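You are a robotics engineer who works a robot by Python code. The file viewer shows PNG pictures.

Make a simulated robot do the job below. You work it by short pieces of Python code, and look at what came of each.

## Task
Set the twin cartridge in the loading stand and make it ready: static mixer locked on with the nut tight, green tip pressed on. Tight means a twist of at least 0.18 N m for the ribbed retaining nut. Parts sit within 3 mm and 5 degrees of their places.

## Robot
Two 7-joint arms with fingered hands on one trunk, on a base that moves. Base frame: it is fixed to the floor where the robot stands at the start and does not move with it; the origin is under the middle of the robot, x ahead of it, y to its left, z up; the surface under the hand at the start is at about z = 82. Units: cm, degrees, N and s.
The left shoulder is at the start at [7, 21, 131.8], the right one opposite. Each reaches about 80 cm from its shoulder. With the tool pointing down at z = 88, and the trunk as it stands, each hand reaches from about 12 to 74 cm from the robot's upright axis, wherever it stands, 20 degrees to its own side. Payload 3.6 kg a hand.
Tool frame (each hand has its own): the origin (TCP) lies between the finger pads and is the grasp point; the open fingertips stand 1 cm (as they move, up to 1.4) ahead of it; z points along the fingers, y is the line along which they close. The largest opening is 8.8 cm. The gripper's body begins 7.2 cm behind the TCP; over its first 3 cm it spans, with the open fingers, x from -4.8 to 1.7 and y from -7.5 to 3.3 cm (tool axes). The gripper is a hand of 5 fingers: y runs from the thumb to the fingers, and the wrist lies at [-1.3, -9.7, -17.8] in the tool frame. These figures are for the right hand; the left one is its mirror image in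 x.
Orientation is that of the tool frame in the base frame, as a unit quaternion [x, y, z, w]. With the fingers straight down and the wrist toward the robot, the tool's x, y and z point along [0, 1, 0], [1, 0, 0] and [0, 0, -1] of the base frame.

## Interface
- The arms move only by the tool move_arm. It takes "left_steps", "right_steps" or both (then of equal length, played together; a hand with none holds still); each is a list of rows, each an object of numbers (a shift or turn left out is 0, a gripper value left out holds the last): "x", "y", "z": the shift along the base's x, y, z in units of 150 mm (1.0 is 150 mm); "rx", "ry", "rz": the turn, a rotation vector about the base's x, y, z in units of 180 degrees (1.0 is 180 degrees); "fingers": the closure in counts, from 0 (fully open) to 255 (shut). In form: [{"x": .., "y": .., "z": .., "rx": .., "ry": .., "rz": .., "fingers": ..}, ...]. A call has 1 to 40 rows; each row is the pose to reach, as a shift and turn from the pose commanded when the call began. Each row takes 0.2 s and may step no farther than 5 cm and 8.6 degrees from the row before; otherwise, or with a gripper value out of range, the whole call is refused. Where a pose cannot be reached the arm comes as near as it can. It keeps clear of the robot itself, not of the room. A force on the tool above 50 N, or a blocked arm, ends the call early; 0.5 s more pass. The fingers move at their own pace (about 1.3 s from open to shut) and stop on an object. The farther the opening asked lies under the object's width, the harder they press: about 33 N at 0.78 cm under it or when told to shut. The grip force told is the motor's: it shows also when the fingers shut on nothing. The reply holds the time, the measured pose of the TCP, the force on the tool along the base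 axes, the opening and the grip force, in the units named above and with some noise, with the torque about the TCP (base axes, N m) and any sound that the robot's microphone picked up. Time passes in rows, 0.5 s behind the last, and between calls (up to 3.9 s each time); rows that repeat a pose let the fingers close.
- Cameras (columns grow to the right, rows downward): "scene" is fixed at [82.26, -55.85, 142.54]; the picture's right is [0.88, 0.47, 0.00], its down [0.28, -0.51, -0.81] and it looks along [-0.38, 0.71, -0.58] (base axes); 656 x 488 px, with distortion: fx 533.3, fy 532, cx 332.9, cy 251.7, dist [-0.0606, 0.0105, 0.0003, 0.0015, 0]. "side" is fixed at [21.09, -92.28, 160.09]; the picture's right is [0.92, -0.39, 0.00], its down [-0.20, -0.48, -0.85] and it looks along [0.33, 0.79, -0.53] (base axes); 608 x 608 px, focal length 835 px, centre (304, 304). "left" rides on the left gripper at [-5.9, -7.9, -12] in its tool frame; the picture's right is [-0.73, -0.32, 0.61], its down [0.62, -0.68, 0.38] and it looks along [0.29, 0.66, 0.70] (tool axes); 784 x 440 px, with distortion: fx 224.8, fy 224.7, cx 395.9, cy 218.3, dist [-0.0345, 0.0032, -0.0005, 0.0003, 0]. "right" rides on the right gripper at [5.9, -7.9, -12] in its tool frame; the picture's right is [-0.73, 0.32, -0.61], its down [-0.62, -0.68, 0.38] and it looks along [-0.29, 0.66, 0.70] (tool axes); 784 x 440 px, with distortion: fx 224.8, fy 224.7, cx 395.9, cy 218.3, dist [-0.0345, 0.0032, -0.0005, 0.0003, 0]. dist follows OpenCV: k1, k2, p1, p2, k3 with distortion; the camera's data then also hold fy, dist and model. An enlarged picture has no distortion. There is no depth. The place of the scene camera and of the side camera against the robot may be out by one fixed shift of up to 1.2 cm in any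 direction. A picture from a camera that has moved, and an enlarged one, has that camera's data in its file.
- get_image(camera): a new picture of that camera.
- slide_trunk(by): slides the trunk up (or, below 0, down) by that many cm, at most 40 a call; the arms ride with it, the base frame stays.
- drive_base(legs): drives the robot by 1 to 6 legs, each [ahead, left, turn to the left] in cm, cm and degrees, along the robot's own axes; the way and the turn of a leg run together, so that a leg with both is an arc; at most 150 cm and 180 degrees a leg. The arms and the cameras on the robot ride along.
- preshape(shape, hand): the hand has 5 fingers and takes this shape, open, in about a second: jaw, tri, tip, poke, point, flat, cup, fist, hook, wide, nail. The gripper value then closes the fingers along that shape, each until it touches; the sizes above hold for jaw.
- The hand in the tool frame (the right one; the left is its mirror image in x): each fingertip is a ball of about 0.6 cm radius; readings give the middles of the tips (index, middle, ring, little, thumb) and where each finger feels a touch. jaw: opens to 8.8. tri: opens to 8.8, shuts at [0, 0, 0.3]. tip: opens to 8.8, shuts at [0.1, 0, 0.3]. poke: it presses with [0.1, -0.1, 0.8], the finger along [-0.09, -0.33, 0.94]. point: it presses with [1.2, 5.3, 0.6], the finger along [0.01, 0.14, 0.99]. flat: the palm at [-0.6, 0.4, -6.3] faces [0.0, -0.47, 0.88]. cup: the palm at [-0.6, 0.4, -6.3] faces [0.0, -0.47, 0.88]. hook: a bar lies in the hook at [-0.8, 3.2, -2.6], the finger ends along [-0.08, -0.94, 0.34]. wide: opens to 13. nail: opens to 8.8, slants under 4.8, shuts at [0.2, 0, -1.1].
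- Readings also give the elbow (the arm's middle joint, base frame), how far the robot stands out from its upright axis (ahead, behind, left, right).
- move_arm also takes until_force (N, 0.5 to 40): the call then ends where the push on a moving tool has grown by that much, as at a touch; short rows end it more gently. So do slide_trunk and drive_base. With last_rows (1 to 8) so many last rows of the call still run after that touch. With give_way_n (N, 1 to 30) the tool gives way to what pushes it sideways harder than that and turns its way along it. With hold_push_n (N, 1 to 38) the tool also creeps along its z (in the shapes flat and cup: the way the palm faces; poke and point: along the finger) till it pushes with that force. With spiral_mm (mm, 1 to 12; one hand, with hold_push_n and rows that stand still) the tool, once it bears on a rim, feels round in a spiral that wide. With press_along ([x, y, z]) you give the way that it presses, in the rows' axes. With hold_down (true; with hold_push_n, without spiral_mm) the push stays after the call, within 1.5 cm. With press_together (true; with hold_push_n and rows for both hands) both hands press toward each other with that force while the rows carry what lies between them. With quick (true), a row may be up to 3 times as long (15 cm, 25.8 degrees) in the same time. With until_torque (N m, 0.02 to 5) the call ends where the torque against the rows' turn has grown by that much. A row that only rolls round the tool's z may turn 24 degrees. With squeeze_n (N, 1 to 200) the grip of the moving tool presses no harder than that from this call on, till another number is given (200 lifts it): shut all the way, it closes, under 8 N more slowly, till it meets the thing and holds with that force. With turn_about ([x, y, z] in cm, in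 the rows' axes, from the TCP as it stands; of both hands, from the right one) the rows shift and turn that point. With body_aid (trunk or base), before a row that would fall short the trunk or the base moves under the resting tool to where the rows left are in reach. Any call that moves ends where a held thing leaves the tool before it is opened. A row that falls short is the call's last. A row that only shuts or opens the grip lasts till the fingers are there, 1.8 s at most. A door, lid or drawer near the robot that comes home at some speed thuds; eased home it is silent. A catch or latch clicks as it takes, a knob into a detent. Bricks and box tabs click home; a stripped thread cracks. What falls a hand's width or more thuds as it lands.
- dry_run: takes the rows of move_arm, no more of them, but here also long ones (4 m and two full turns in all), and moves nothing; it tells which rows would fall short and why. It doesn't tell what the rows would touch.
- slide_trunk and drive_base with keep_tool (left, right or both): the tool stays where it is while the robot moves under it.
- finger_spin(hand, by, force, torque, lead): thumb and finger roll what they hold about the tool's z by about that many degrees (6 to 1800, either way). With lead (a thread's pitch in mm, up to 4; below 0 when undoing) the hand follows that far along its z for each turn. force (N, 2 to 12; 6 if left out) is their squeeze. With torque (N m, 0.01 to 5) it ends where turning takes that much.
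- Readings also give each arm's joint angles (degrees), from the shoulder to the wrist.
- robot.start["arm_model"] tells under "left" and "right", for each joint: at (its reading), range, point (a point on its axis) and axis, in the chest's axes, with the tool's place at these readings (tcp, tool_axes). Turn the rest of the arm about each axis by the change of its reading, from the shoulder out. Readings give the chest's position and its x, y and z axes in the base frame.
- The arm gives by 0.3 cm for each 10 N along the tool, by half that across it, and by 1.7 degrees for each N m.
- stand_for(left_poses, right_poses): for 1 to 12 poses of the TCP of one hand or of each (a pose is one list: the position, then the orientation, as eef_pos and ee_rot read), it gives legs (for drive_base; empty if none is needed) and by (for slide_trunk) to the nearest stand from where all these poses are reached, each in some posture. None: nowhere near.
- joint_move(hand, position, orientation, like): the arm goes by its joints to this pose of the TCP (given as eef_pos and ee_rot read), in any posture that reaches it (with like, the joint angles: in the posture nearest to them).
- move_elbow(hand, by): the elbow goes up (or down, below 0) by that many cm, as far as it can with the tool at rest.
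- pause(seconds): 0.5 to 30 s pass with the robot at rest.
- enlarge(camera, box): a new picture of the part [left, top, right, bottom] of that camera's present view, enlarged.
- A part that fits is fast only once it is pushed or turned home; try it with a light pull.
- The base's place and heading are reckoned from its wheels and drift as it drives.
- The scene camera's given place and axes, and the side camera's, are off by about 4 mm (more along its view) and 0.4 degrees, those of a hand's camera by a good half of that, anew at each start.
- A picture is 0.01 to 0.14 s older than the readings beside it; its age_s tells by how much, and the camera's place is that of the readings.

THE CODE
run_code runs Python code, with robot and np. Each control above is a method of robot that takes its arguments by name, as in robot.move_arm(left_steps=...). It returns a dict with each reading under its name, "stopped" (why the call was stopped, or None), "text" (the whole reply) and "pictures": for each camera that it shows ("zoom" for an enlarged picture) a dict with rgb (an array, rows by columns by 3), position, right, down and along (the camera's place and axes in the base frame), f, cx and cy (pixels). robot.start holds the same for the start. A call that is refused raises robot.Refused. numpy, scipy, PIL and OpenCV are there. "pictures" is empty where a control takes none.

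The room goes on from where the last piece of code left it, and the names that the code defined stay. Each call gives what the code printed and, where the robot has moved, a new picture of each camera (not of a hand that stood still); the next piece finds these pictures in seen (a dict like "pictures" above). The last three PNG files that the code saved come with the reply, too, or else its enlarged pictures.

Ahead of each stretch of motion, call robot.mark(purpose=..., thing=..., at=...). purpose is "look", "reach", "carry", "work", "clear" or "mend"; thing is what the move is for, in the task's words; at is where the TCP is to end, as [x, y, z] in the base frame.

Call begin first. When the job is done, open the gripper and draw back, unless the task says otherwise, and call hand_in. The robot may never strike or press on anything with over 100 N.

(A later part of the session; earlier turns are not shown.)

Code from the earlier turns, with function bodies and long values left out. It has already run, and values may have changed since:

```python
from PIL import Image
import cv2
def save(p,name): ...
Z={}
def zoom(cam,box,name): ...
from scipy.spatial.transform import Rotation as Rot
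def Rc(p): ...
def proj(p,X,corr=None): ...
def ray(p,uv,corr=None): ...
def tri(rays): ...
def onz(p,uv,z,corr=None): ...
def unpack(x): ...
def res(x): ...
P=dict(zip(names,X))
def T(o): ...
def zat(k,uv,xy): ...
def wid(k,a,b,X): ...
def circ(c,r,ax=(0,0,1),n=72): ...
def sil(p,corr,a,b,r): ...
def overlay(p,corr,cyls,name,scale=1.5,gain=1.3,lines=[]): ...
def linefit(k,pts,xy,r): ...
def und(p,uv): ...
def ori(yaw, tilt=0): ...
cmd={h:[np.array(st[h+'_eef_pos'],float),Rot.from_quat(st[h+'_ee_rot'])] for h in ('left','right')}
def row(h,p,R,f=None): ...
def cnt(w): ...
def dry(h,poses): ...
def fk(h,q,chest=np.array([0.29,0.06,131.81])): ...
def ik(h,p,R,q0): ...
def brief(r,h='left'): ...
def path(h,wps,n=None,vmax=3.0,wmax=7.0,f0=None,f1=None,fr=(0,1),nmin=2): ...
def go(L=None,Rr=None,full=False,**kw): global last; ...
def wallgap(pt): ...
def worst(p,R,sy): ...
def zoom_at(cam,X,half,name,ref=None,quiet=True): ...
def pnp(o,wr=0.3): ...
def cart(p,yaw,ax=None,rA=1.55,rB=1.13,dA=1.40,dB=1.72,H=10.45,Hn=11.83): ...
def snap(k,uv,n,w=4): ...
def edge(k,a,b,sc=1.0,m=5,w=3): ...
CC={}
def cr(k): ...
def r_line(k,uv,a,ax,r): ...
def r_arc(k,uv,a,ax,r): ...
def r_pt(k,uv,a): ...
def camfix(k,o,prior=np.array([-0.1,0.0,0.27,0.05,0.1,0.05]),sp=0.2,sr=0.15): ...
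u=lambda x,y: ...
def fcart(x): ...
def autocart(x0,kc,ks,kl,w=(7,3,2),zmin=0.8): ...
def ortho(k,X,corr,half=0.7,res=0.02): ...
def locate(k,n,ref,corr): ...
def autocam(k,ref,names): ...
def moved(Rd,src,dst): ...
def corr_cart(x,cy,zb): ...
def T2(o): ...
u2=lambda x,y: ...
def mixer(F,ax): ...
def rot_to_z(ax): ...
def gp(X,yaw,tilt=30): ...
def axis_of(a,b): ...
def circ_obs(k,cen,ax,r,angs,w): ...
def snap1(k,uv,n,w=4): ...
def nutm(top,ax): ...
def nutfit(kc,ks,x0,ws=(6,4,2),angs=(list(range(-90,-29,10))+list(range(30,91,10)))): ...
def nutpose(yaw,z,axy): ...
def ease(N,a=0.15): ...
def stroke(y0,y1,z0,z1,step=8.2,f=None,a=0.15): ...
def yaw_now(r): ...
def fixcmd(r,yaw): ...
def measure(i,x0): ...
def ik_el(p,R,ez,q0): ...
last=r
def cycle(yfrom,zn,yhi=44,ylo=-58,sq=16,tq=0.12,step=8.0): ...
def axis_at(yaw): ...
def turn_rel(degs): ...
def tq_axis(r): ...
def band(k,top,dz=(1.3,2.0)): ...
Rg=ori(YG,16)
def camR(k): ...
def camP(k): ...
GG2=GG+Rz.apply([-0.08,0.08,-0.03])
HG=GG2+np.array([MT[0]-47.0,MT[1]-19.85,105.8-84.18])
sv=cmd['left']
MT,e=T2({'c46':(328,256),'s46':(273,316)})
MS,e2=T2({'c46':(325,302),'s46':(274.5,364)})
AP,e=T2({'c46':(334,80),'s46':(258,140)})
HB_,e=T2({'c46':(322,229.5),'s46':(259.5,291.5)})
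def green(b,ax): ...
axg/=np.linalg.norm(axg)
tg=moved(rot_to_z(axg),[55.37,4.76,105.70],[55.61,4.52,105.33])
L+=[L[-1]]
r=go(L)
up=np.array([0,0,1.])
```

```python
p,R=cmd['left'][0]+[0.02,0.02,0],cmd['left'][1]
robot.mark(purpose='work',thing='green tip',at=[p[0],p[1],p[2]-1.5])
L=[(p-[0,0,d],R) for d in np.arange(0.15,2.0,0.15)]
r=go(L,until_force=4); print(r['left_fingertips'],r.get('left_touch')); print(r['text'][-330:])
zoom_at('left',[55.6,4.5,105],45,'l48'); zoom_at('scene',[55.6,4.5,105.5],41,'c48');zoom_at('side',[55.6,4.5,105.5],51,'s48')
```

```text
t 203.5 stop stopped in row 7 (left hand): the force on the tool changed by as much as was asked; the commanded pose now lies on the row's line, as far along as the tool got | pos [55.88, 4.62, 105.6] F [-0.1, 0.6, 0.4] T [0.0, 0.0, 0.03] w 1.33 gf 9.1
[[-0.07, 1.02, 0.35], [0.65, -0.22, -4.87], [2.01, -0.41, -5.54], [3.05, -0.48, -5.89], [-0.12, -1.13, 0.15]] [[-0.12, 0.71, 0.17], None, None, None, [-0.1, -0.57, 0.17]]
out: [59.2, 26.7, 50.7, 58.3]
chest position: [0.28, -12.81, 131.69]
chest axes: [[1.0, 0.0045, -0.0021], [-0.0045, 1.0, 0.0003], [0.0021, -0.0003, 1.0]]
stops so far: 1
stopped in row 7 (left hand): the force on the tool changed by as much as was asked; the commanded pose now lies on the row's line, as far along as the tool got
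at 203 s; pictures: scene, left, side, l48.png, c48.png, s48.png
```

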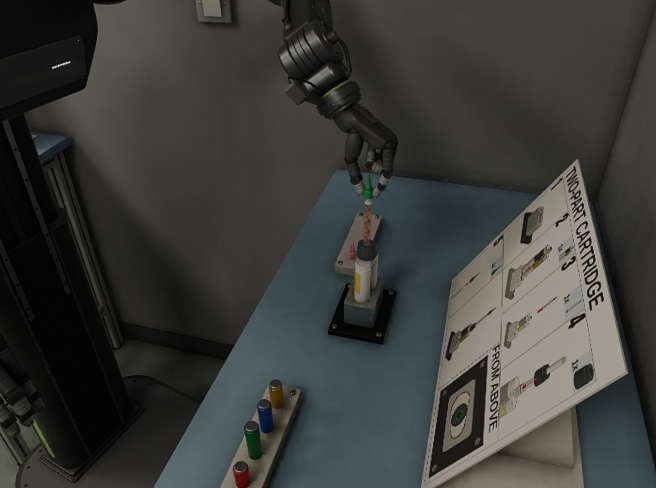

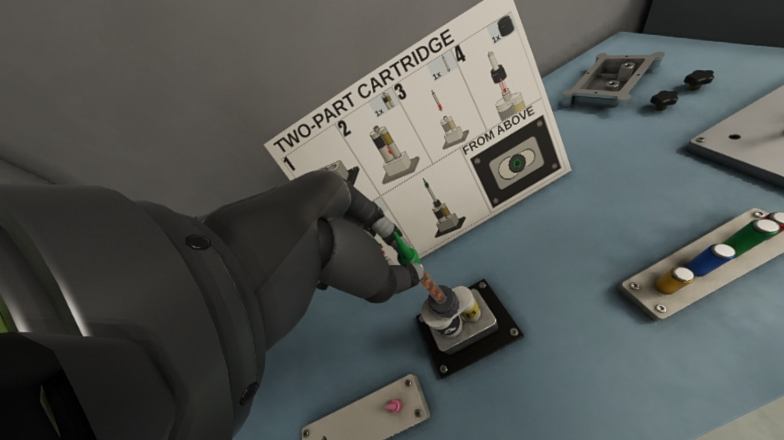

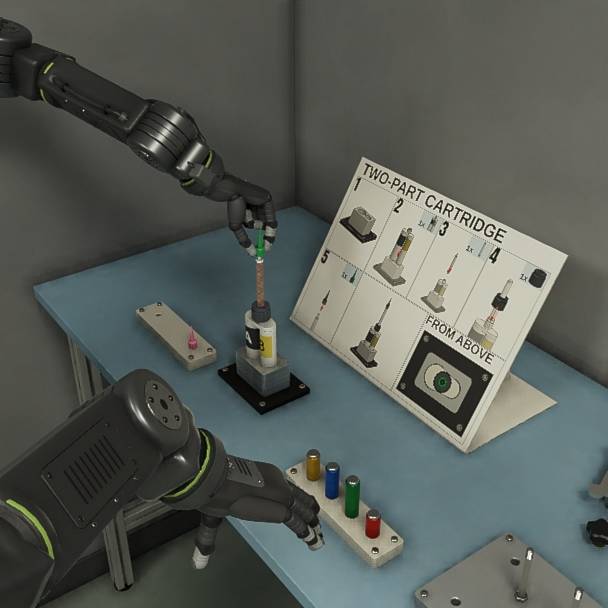

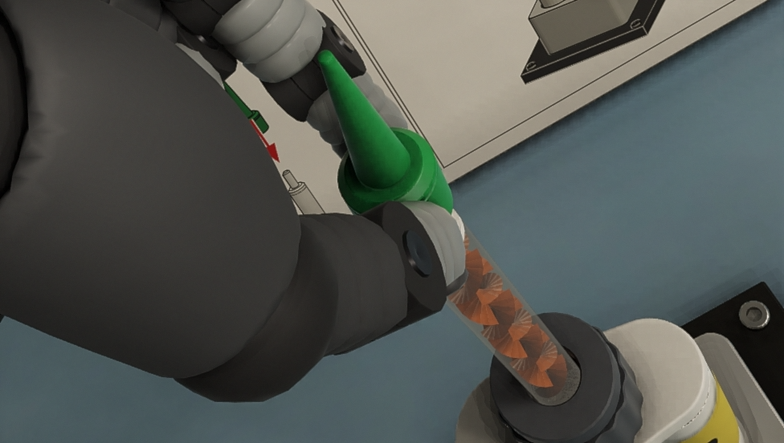

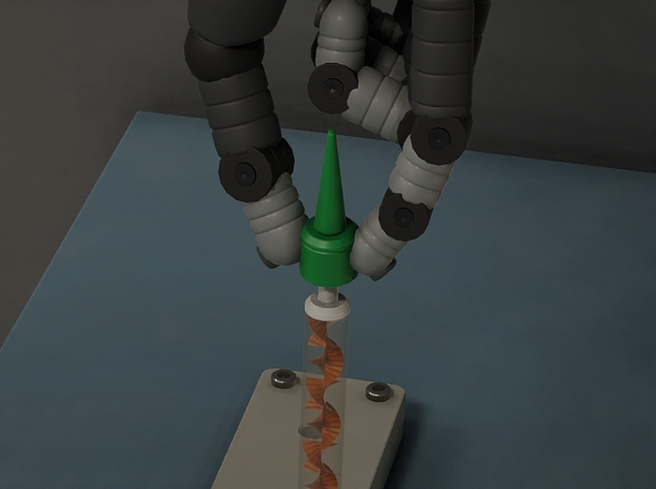

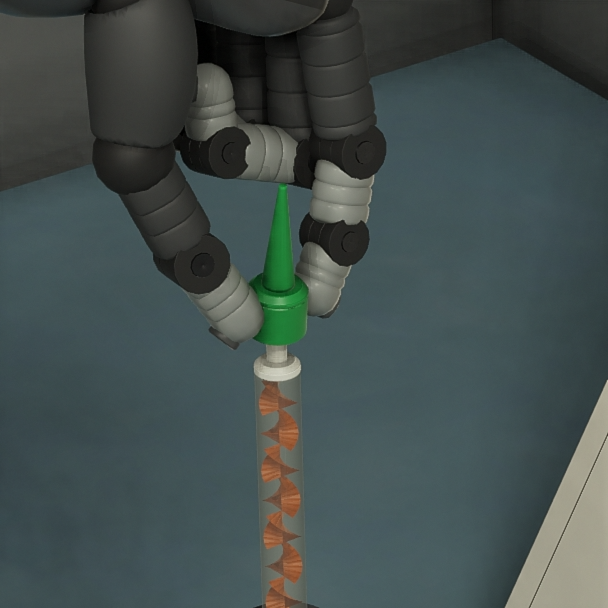

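```python
AP,e=T2({'c48':(331,132),'s48':(283,186)}); print('apex',AP,e)
HB_,e=T2({'c48':(329,273.5),'s48':(278.5,332)}); print('hub bottom',HB_,e)
MS2,e=T2({'c48':(327.5,302),'s48':(277.5,364.5)}); print('shoulder',MS2,e)
axg=(AP-HB_)/np.linalg.norm(AP-HB_); print(axg,np.linalg.norm(AP-HB_),np.degrees(np.arccos(axg[2])))
for k in ('c48','s48'): overlay(Z[k],cr(k),green(HB_,axg)+[(MS2,MS2+[0,0,1.26],0.24)],'o'+k+'.png',gain=1.3,scale=2.2)
zoom_at('right',[55.6,4.5,105],60,'r48')
```

```text
apex [ 55.784   4.043 108.682] [array([ 0.4, -1. ]), array([0.2, 1. ])]
hub bottom [ 55.711   4.443 104.704] [array([ 0.3, -1.1]), array([0.3, 1.1])]
shoulder [ 55.675   4.498 103.847] [array([0.1, 0. ]), array([-0.,  0.])]
[ 0.018 -0.1    0.995] 3.998537033244278 5.825492484001217
at 203 s; pictures: oc48.png, os48.png, r48.png
```

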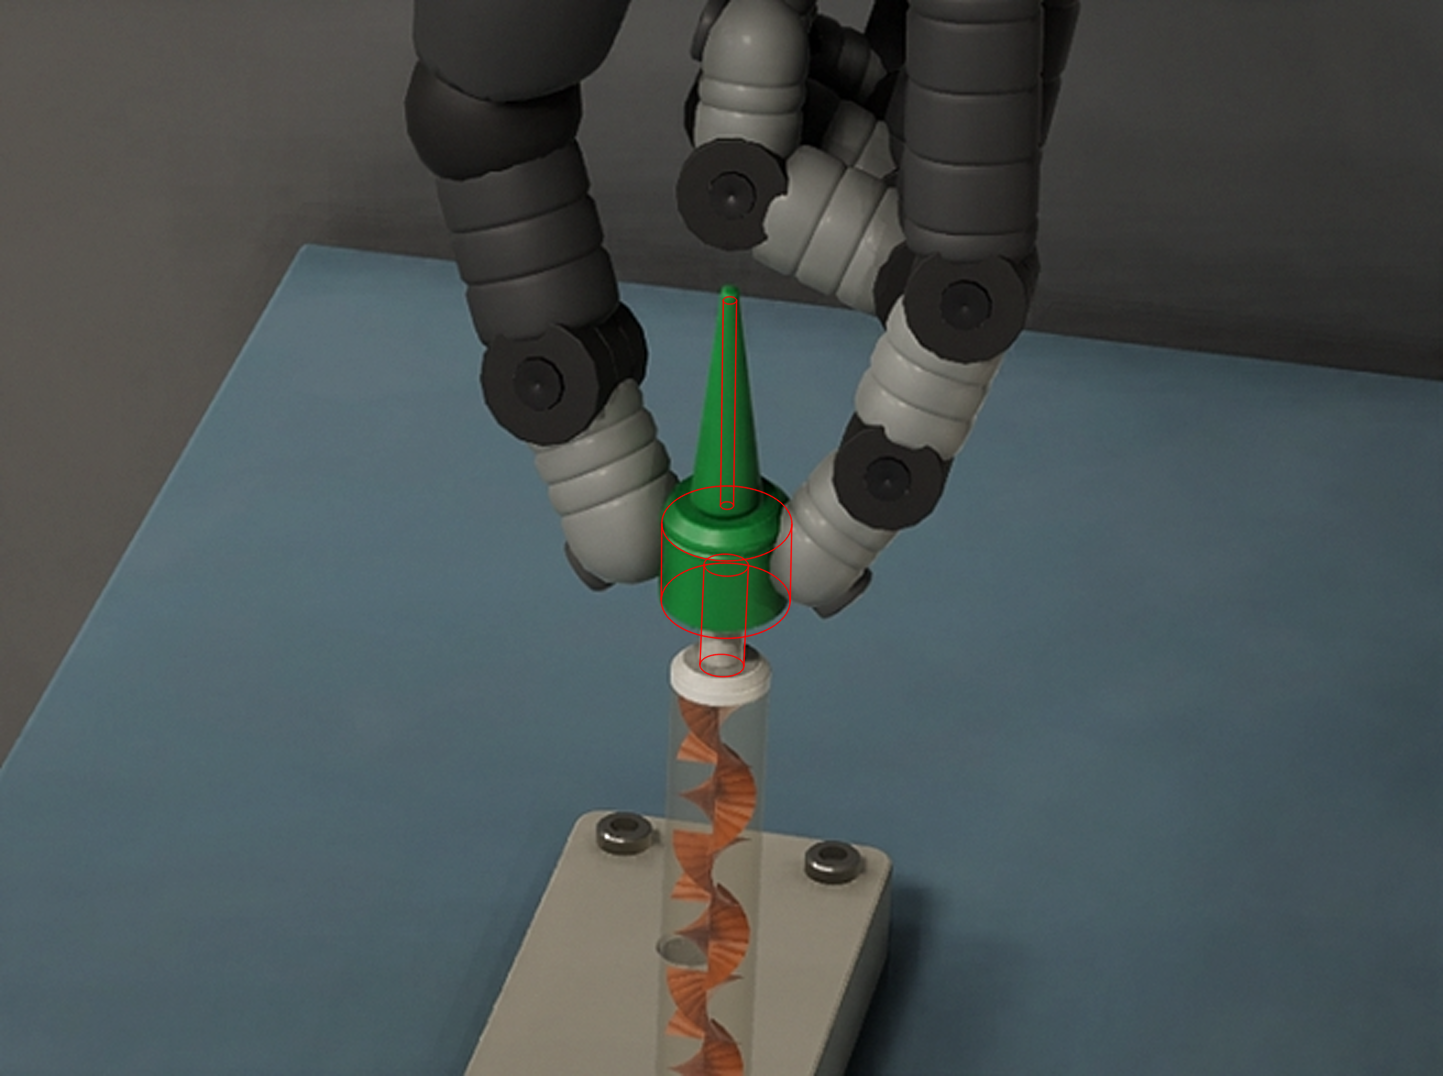

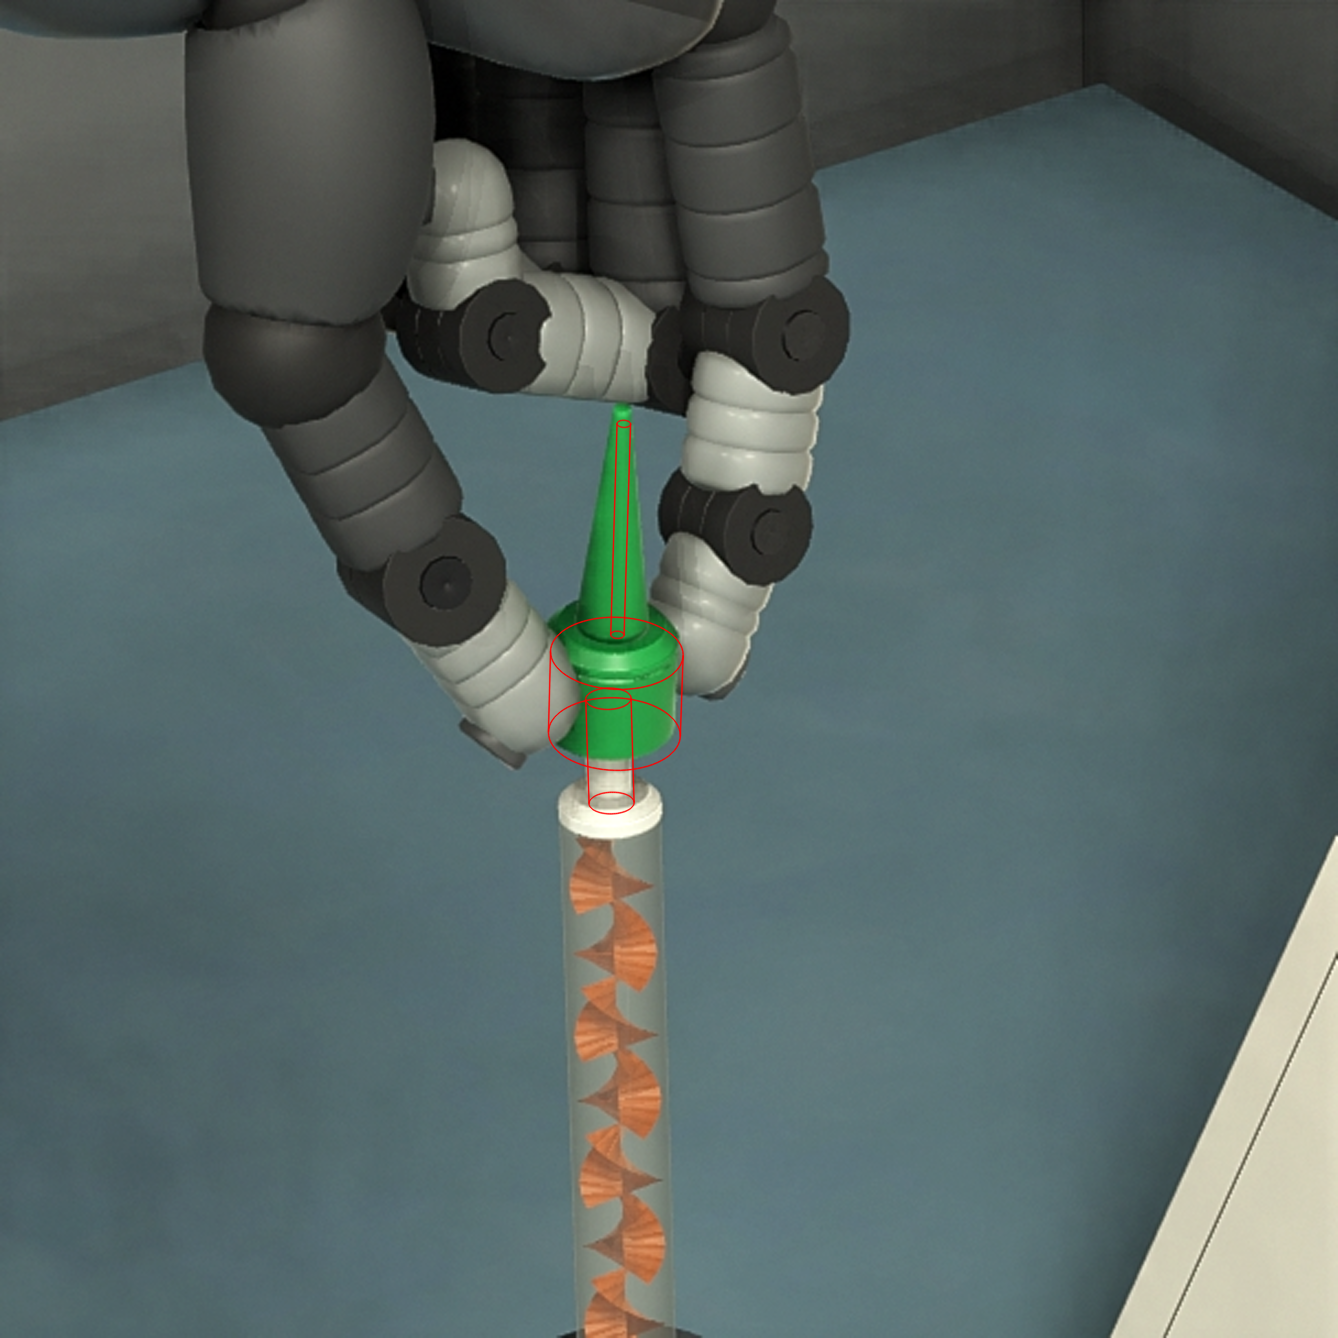

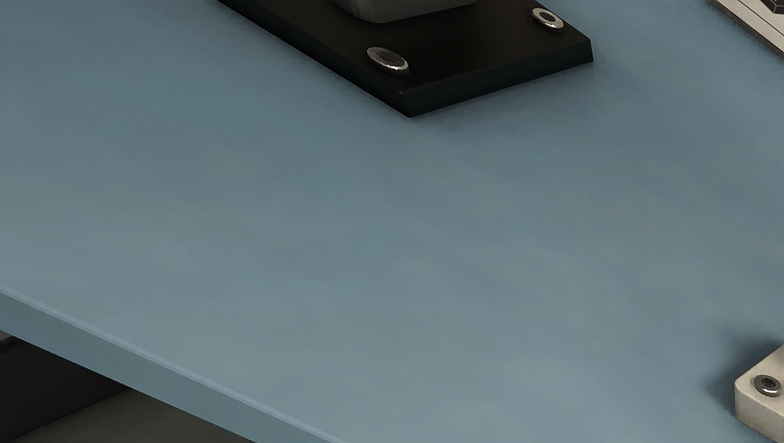

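```python
cmd['left']=[np.array([p[0],p[1],last['left_eef_pos'][2]+0.05]),R]
tg=moved(rot_to_z(axg),[55.70,4.45,104.78],[55.64,4.53,104.83])
L=[(a,b,255) for a,b,_ in path('left',[tg],n=3)]; L+=[L[-1]]*2
r=go(L,squeeze_n=22); print(r['left_fingertips'],r.get('left_touch'),r.get('left_mean force'))
zoom_at('left',[55.6,4.5,105],45,'l49'); zoom_at('scene',[55.6,4.5,105.5],41,'c49');zoom_at('side',[55.6,4.5,105.5],51,'s49')
def apex(k):
    im=np.asarray(Z[k]['rgb']).astype(float); g=(im[...,1]>1.45*im[...,0])&(im[...,1]>1.35*im[...,2])&(im[...,1]>35)
    n,lab,st,_=cv2.connectedComponentsWithStats(g.astype(np.uint8)); j=1+np.argmax(st[1:,4]); m=lab==j
    ys=np.where(m.any(1))[0]; y0,y1=ys[0],ys[-1]; 
    return (np.where(m[y0+3])[0].mean(),y0+1.5),(np.where(m[y1-3])[0].mean(),y1+0.5-13.5)
def tippose(kc,ks):
    a,b=apex(kc);c,d=apex(ks); A_,_=T2({kc:a,ks:c}); B_,_=T2({kc:b,ks:d}); ax=(A_-B_)/np.linalg.norm(A_-B_)
    print(kc,'apex',A_,'hub',B_,'axis',ax,'lean',np.degrees(np.arccos(ax[2])).round(1)); return A_,B_,ax
for n in (46,47,48,49): out=tippose(f'c{n}',f's{n}')
```

```text
t 204.6 stop None | pos [55.84, 4.72, 105.48] F [-0.5, -0.6, 1.1] T [0.01, 0.0, 0.0] w 1.01 gf 22.3
[[-0.07, 1.02, 0.35], [0.75, -0.19, -4.99], [2.01, -0.41, -5.54], [3.05, -0.48, -5.89], [-0.19, -0.85, 0.18]] [[-0.14, 0.85, 0.24], None, None, None, [-0.26, -0.67, 0.19]] [-0.17, 0.23, 0.6]
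c46 apex [ 55.447   4.767 109.636] hub [ 55.354   4.814 105.646] axis [ 0.023 -0.012  1.   ] lean 1.5
c47 apex [ 55.606   4.396 109.348] hub [ 55.592   4.505 105.322] axis [ 0.003 -0.027  1.   ] lean 1.6
c48 apex [ 55.777   4.055 108.715] hub [ 55.687   4.472 104.682] axis [ 0.022 -0.103  0.994] lean 6.0
c49 apex [ 55.994   4.333 108.733] hub [ 55.782   4.522 104.713] axis [ 0.053 -0.047  0.998] lean 4.0
at 205 s; pictures: scene, left, side, l49.png, c49.png, s49.png
```

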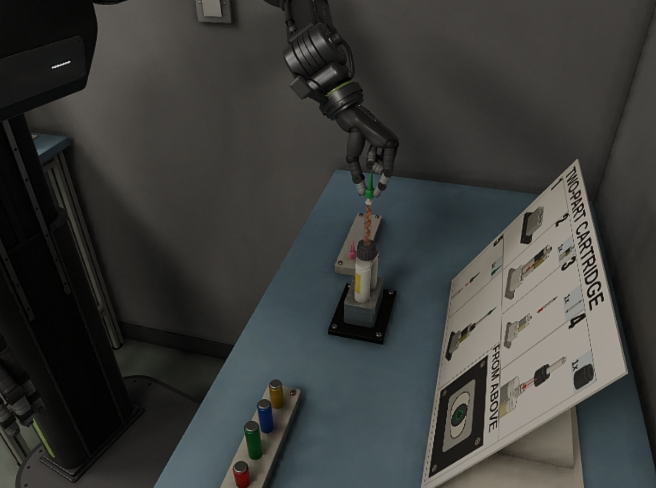

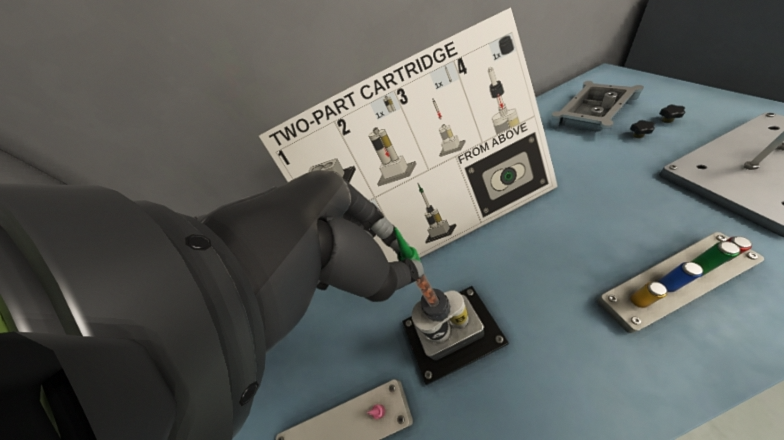

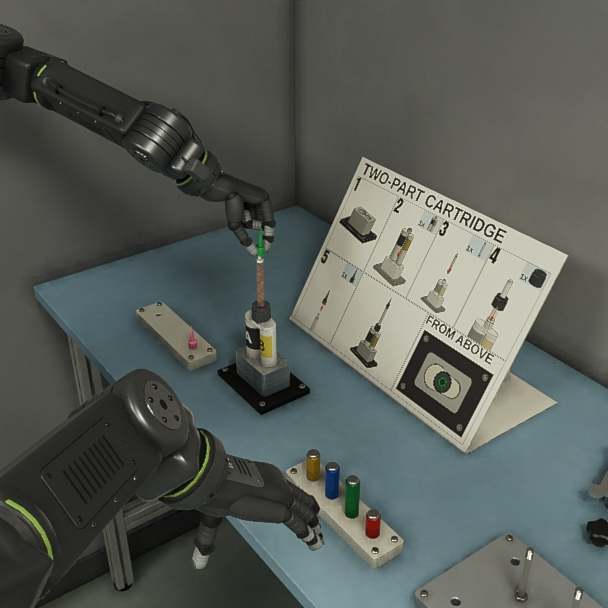

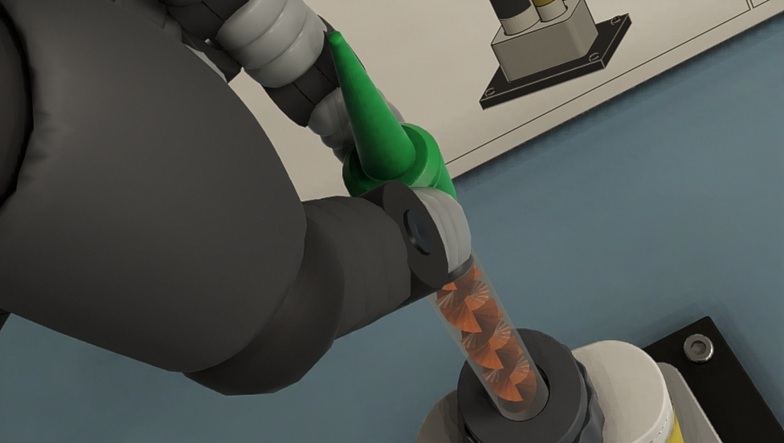

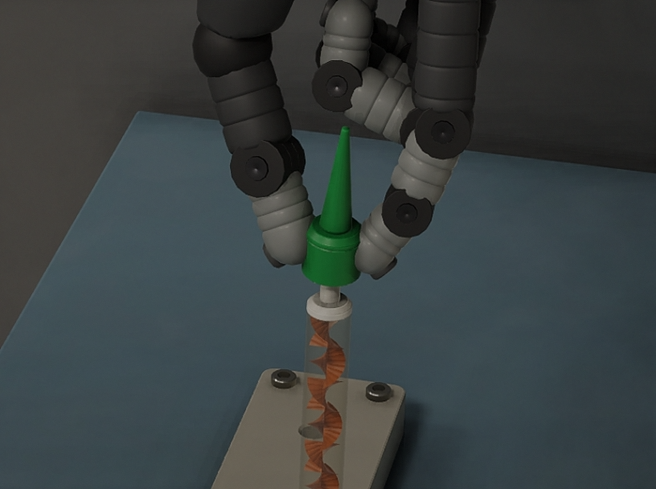

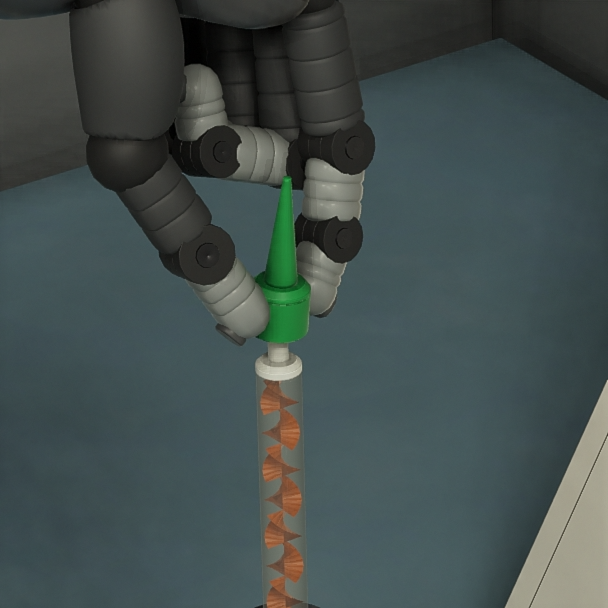

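```python
A_,B_,axg=out
p,R=moved(rot_to_z(axg),B_,[55.63,4.54,B_[2]])
L=[(a,b) for a,b,_ in path('left',[(p,R)],n=2)]+[(p,R)]+[(p-[0,0,d],R) for d in np.arange(0.12,1.5,0.12)]
r=go(L,until_force=8); print(r['left_fingertips'],r.get('left_touch')); print(r['text'][-330:])
if r['stopped']: cmd['left']=[np.array([p[0],p[1],r['left_eef_pos'][2]+0.05]),R]
zoom_at('left',[55.6,4.5,105],45,'l50'); zoom_at('scene',[55.6,4.5,105.5],41,'c50');zoom_at('side',[55.6,4.5,105.5],51,'s50')
out=tippose('c50','s50')
```

```text
t 207.4 stop stopped in row 11 (left hand): the force on the tool changed by as much as was asked; the commanded pose now lies on the row's line, as far along as the tool got | pos [55.69, 4.88, 105.38] F [-0.3, -0.7, 4.0] T [-0.03, 0.02, 0.0] w 0.97 gf 21.8
[[-0.07, 1.02, 0.35], [0.75, -0.19, -4.99], [2.01, -0.41, -5.54], [3.05, -0.48, -5.89], [-0.06, -0.87, 0.25]] [[-0.11, 0.8, 0.21], None, None, None, [-0.15, -0.53, 0.14]]
ut: [58.8, 26.7, 52.2, 58.3]
chest position: [0.41, -12.86, 131.78]
chest axes: [[1.0, 0.0045, -0.0018], [-0.0045, 1.0, 0.0005], [0.0018, -0.0005, 1.0]]
stops so far: 1
stopped in row 11 (left hand): the force on the tool changed by as much as was asked; the commanded pose now lies on the row's line, as far along as the tool got
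c50 apex [ 55.596   4.872 108.528] hub [ 55.631   4.713 104.532] axis [-0.009  0.04   0.999] lean 2.3
at 207 s; pictures: scene, left, side, l50.png, c50.png, s50.png
```

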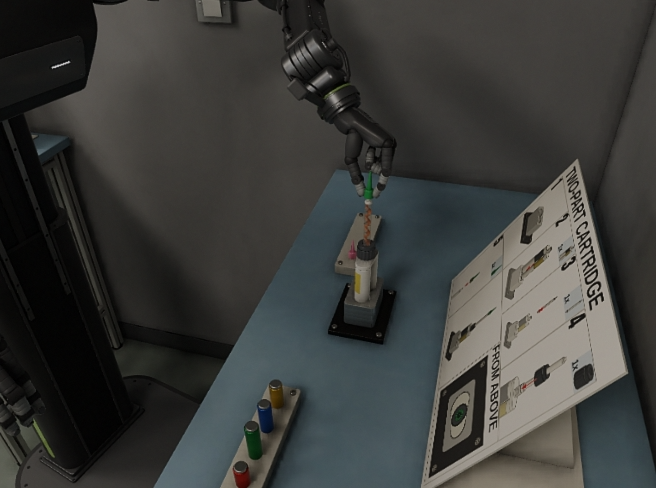

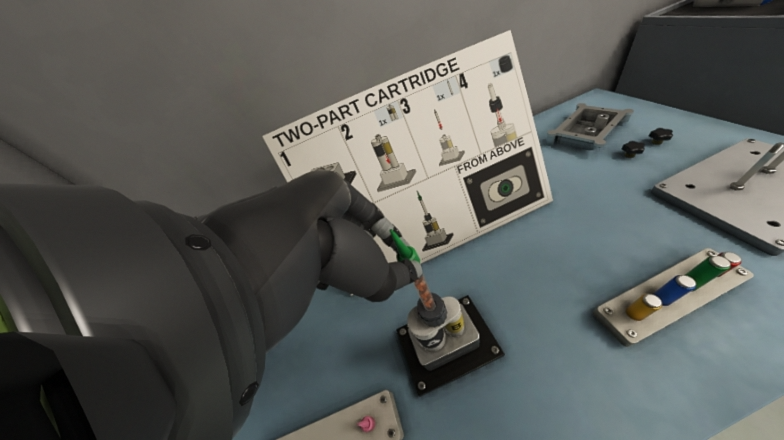

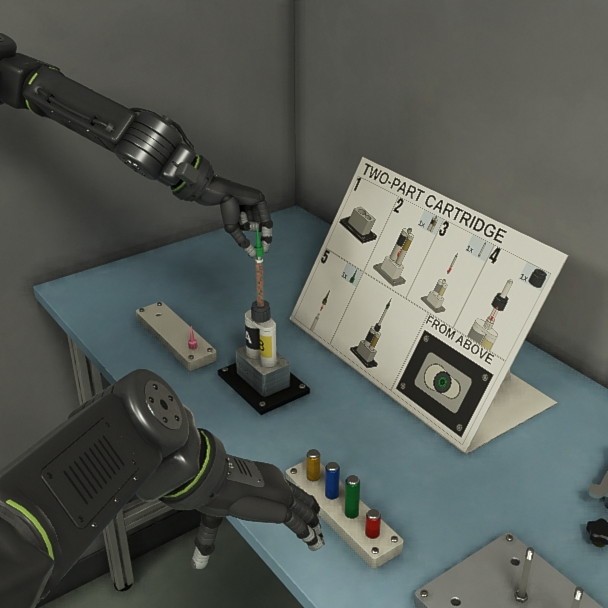

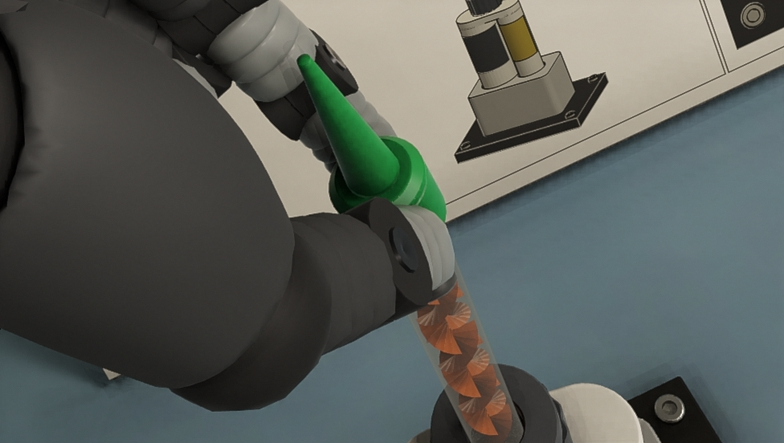

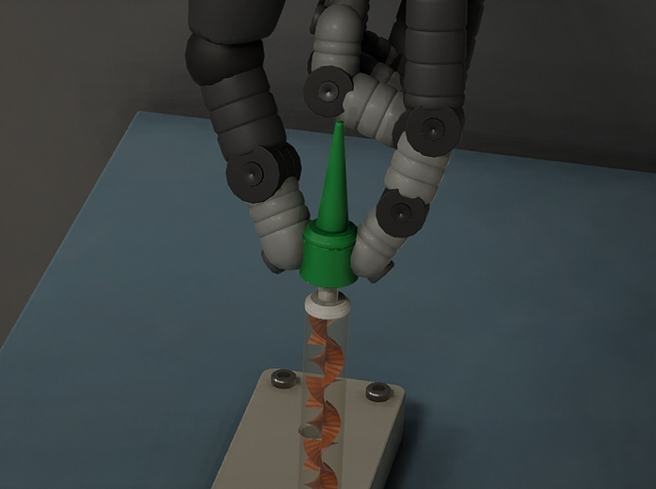

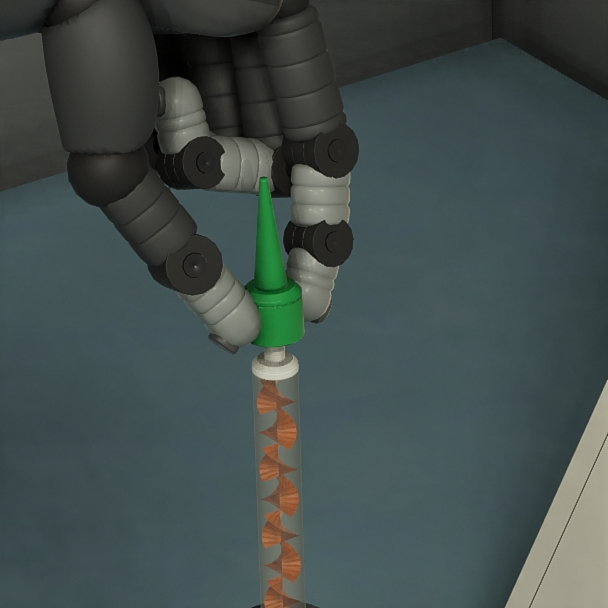

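```python
zoom('left',[405,185,460,255],'lp')
zoom('side',[355,285,410,345],'sp')
im=Image.open('l43.png').crop((170,0,290,150)).resize((720,900),Image.BICUBIC); im.save('lp2.png')
```

```text
lp {'position': array([ 47.04,   2.64, 118.28]), 'right': array([-0.104, -0.956, -0.273]), 'down': array([-0.709,  0.264, -0.654]), 'along': array([ 0.698,  0.125, -0.706]), 'f': 1418.6, 'cx': 160.3, 'cy': 210.6, 'age_s': 0.09, 'rgb': (443, 784, 3)}
sp {'position': array([ 21.09, -92.28, 160.09]), 'right': array([ 0.923, -0.386,  0.   ]), 'down': array([-0.203, -0.485, -0.851]), 'along': array([ 0.328,  0.785, -0.525]), 'f': 8463.7, 'cx': -491.5, 'cy': 192.5, 'age_s': 0.077, 'rgb': (608, 608, 3)}
at 207 s; pictures: lp.png, sp.png, lp2.png
```

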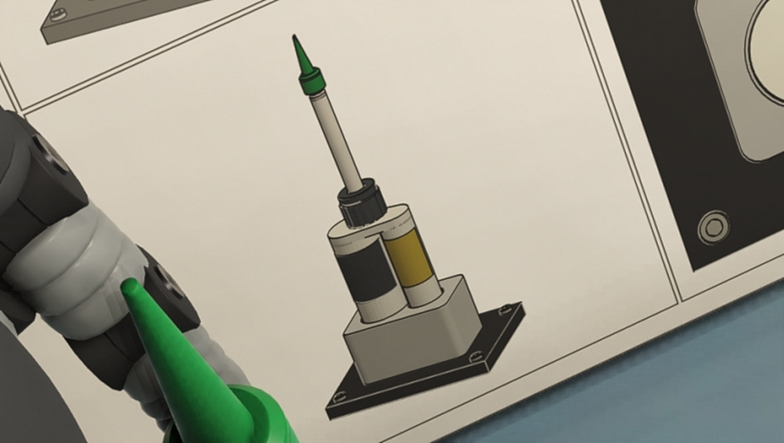

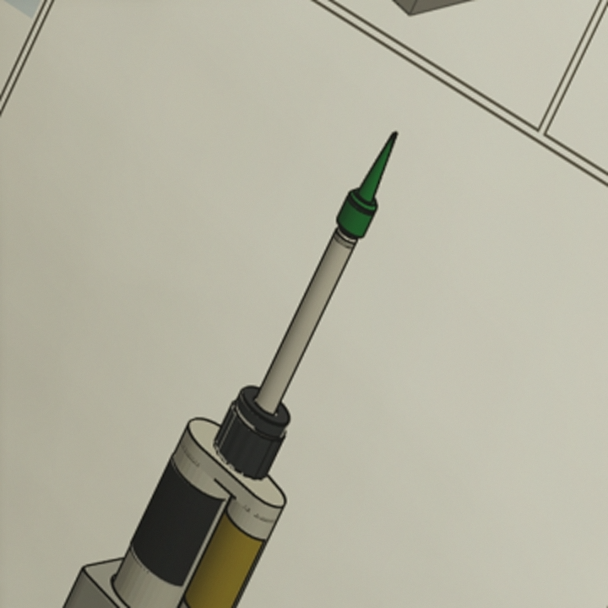

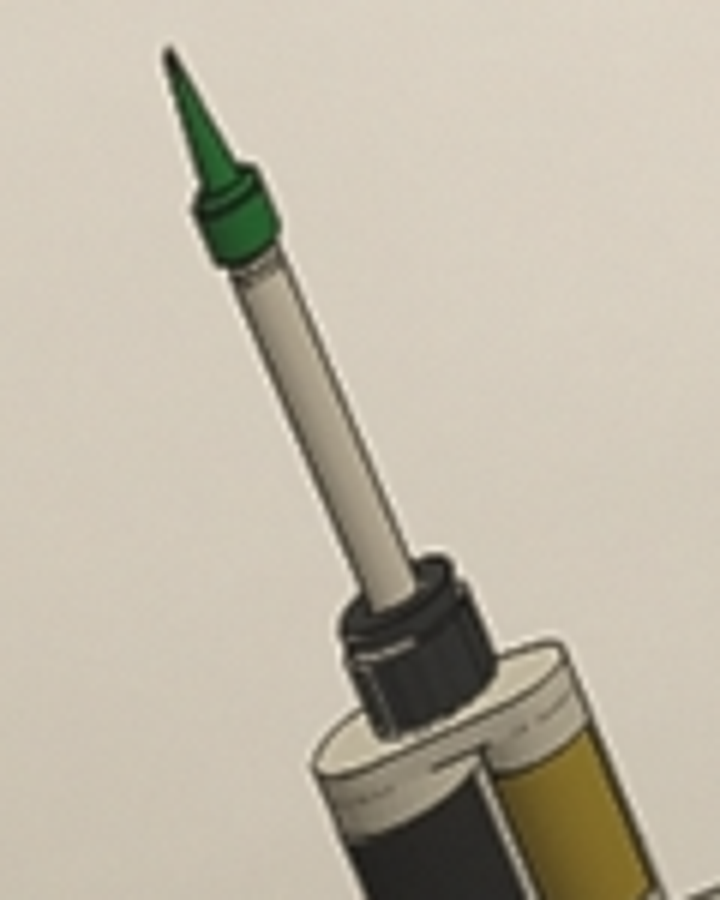

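```python
A_,B_,axg=out
p,R=moved(Rot.from_rotvec(0.5*rot_to_z(axg).as_rotvec()),B_,[55.63,4.58,B_[2]])
L=[(p,R,255)]+[(p-[0,0,d],R,255) for d in np.arange(0.12,1.9,0.12)]
r=go(L,until_force=16,squeeze_n=30); print(r['left_fingertips'],r.get('left_touch')); print(r['text'][-330:])
if r['stopped']: cmd['left']=[np.array([p[0],p[1],r['left_eef_pos'][2]-0.03*r['left_wrist_force'][2]+0.1]),R]
zoom_at('left',[55.6,4.5,105],45,'l51'); zoom_at('scene',[55.6,4.5,105.5],41,'c51');zoom_at('side',[55.6,4.5,105.5],51,'s51')
out=tippose('c51','s51')
```

```text
t 210.0 stop stopped in row 10 (left hand): the force on the tool changed by as much as was asked; the commanded pose now lies on the row's line, as far along as the tool got | pos [55.83, 4.8, 105.21] F [1.3, -1.1, 3.4] T [0.14, 0.05, -0.05] w 0.68 gf 30.1
[[-0.64, -2.13, -1.33], [0.75, 0.1, -4.9], [2.01, -0.41, -5.54], [3.05, -0.48, -5.89], [0.24, 1.35, -0.91]] [[-0.15, -0.37, -2.31], None, None, None, [0.3, 0.14, -1.02]]
ut: [58.5, 26.7, 51.9, 58.3]
chest position: [0.46, -12.85, 131.77]
chest axes: [[1.0, 0.0046, -0.0022], [-0.0046, 1.0, 0.0005], [0.0022, -0.0005, 1.0]]
stops so far: 1
stopped in row 10 (left hand): the force on the tool changed by as much as was asked; the commanded pose now lies on the row's line, as far along as the tool got
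c51 apex [ 55.242   4.488 106.321] hub [ 55.094   5.22  104.643] axis [ 0.081 -0.398  0.914] lean 24.0
at 210 s; pictures: scene, side, l51.png, c51.png, s51.png
```

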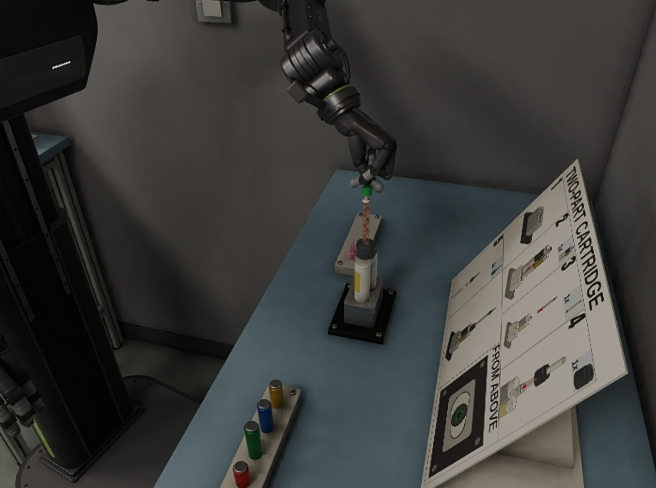

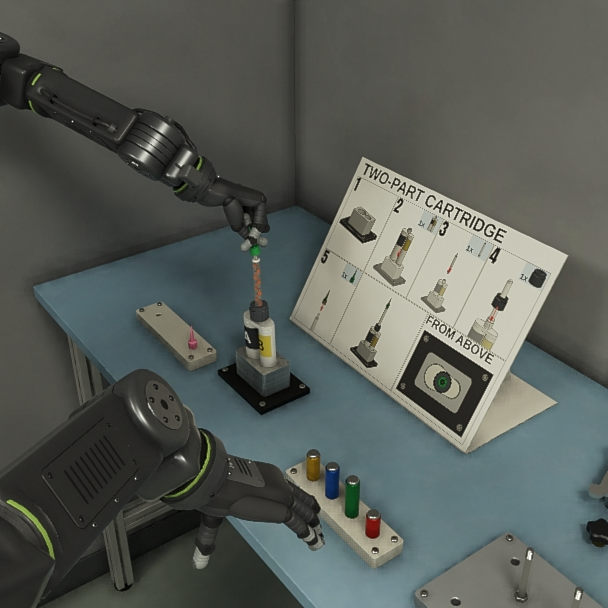

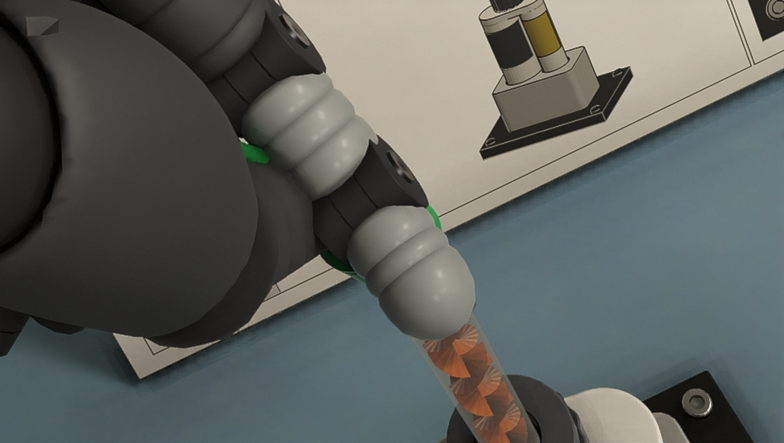

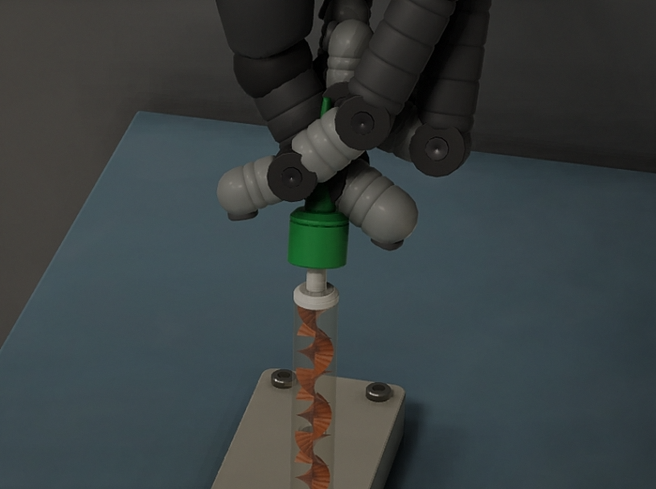

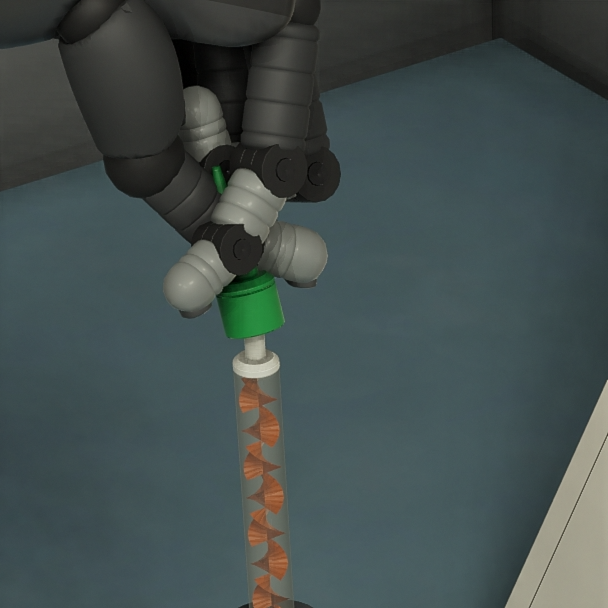

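```python
print(last['text'])
for k in ('c51','s51'):
    im=np.asarray(Z[k]['rgb']).astype(float); im=np.clip(255*(im/255)**0.65*1.15,0,255).astype(np.uint8)
    box=(200,30,480,340) if k=='c51' else (120,80,380,400)
    Image.fromarray(im).crop(box).resize(((box[2]-box[0])*3,(box[3]-box[1])*3),Image.BICUBIC).save('b'+k+'.png')
zoom('left',[330,170,470,310],'l52')
```

```text
time_s: 210.0
left_eef_pos: [55.83, 4.8, 105.21]
left_ee_rot: [0.62, 0.758, -0.099, 0.177]
left_wrist_force: [1.3, -1.1, 3.4]
left_torque: [0.14, 0.05, -0.05]
left_gripper_width: 0.68
left_finger_force: 30.1
left_shape: tip
left_fingertips: [[-0.64, -2.13, -1.33], [0.75, 0.1, -4.9], [2.01, -0.41, -5.54], [3.05, -0.48, -5.89], [0.24, 1.35, -0.91]]
left_touch: [[-0.15, -0.37, -2.31], -, -, -, [0.3, 0.14, -1.02]]
left_joint angles: [77.3, 57.3, -95.5, 112.4, 36.0, -48.4, 95.8]
left_elbow: [25.57, 32.54, 126.97]
right_eef_pos: [37.91, -42.03, 101.89]
right_ee_rot: [0.708, 0.707, 0.0, 0.0]
right_wrist_force: [0.1, 0.9, -0.1]
right_torque: [-0.01, 0.02, 0.02]
right_gripper_width: 8.77
right_finger_force: 0.0
right_shape: jaw
right_fingertips: [[0.49, 5.0, 0.15], [-1.01, 4.95, 0.35], [-2.27, 4.96, 0.01], [-3.62, 4.82, -1.63], [-0.08, -5.06, 0.05]]
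right_joint angles: [89.5, 88.5, -119.8, 140.4, -152.2, 55.1, -105.8]
right_elbow: [10.56, -64.68, 130.16]
left joints allow a turn about the tool's z of: [40.0, -140.0]
trunk travel left (down, up): [-85.3, 8.7]
robot x, y, heading: [-0.21, -12.69, 0.4]
stands out: [58.5, 26.7, 51.9, 58.3]
chest position: [0.46, -12.85, 131.77]
chest axes: [[1.0, 0.0046, -0.0022], [-0.0046, 1.0, 0.0005], [0.0022, -0.0005, 1.0]]
stops so far: 1
stopped in row 10 (left hand): the force on the tool changed by as much as was asked; the commanded pose now lies on the row's line, as far along as the tool got
l52 {'position': array([ 47.26,   2.16, 117.95]), 'right': array([-0.106, -0.95 , -0.294]), 'down': array([-0.716,  0.278, -0.641]), 'along': array([ 0.691,  0.142, -0.709]), 'f': 705.7, 'cx': 378.8, 'cy': 152.3, 'age_s': 0.084, 'rgb': (443, 784, 3)}
at 210 s; pictures: bc51.png, bs51.png, l52.png
```

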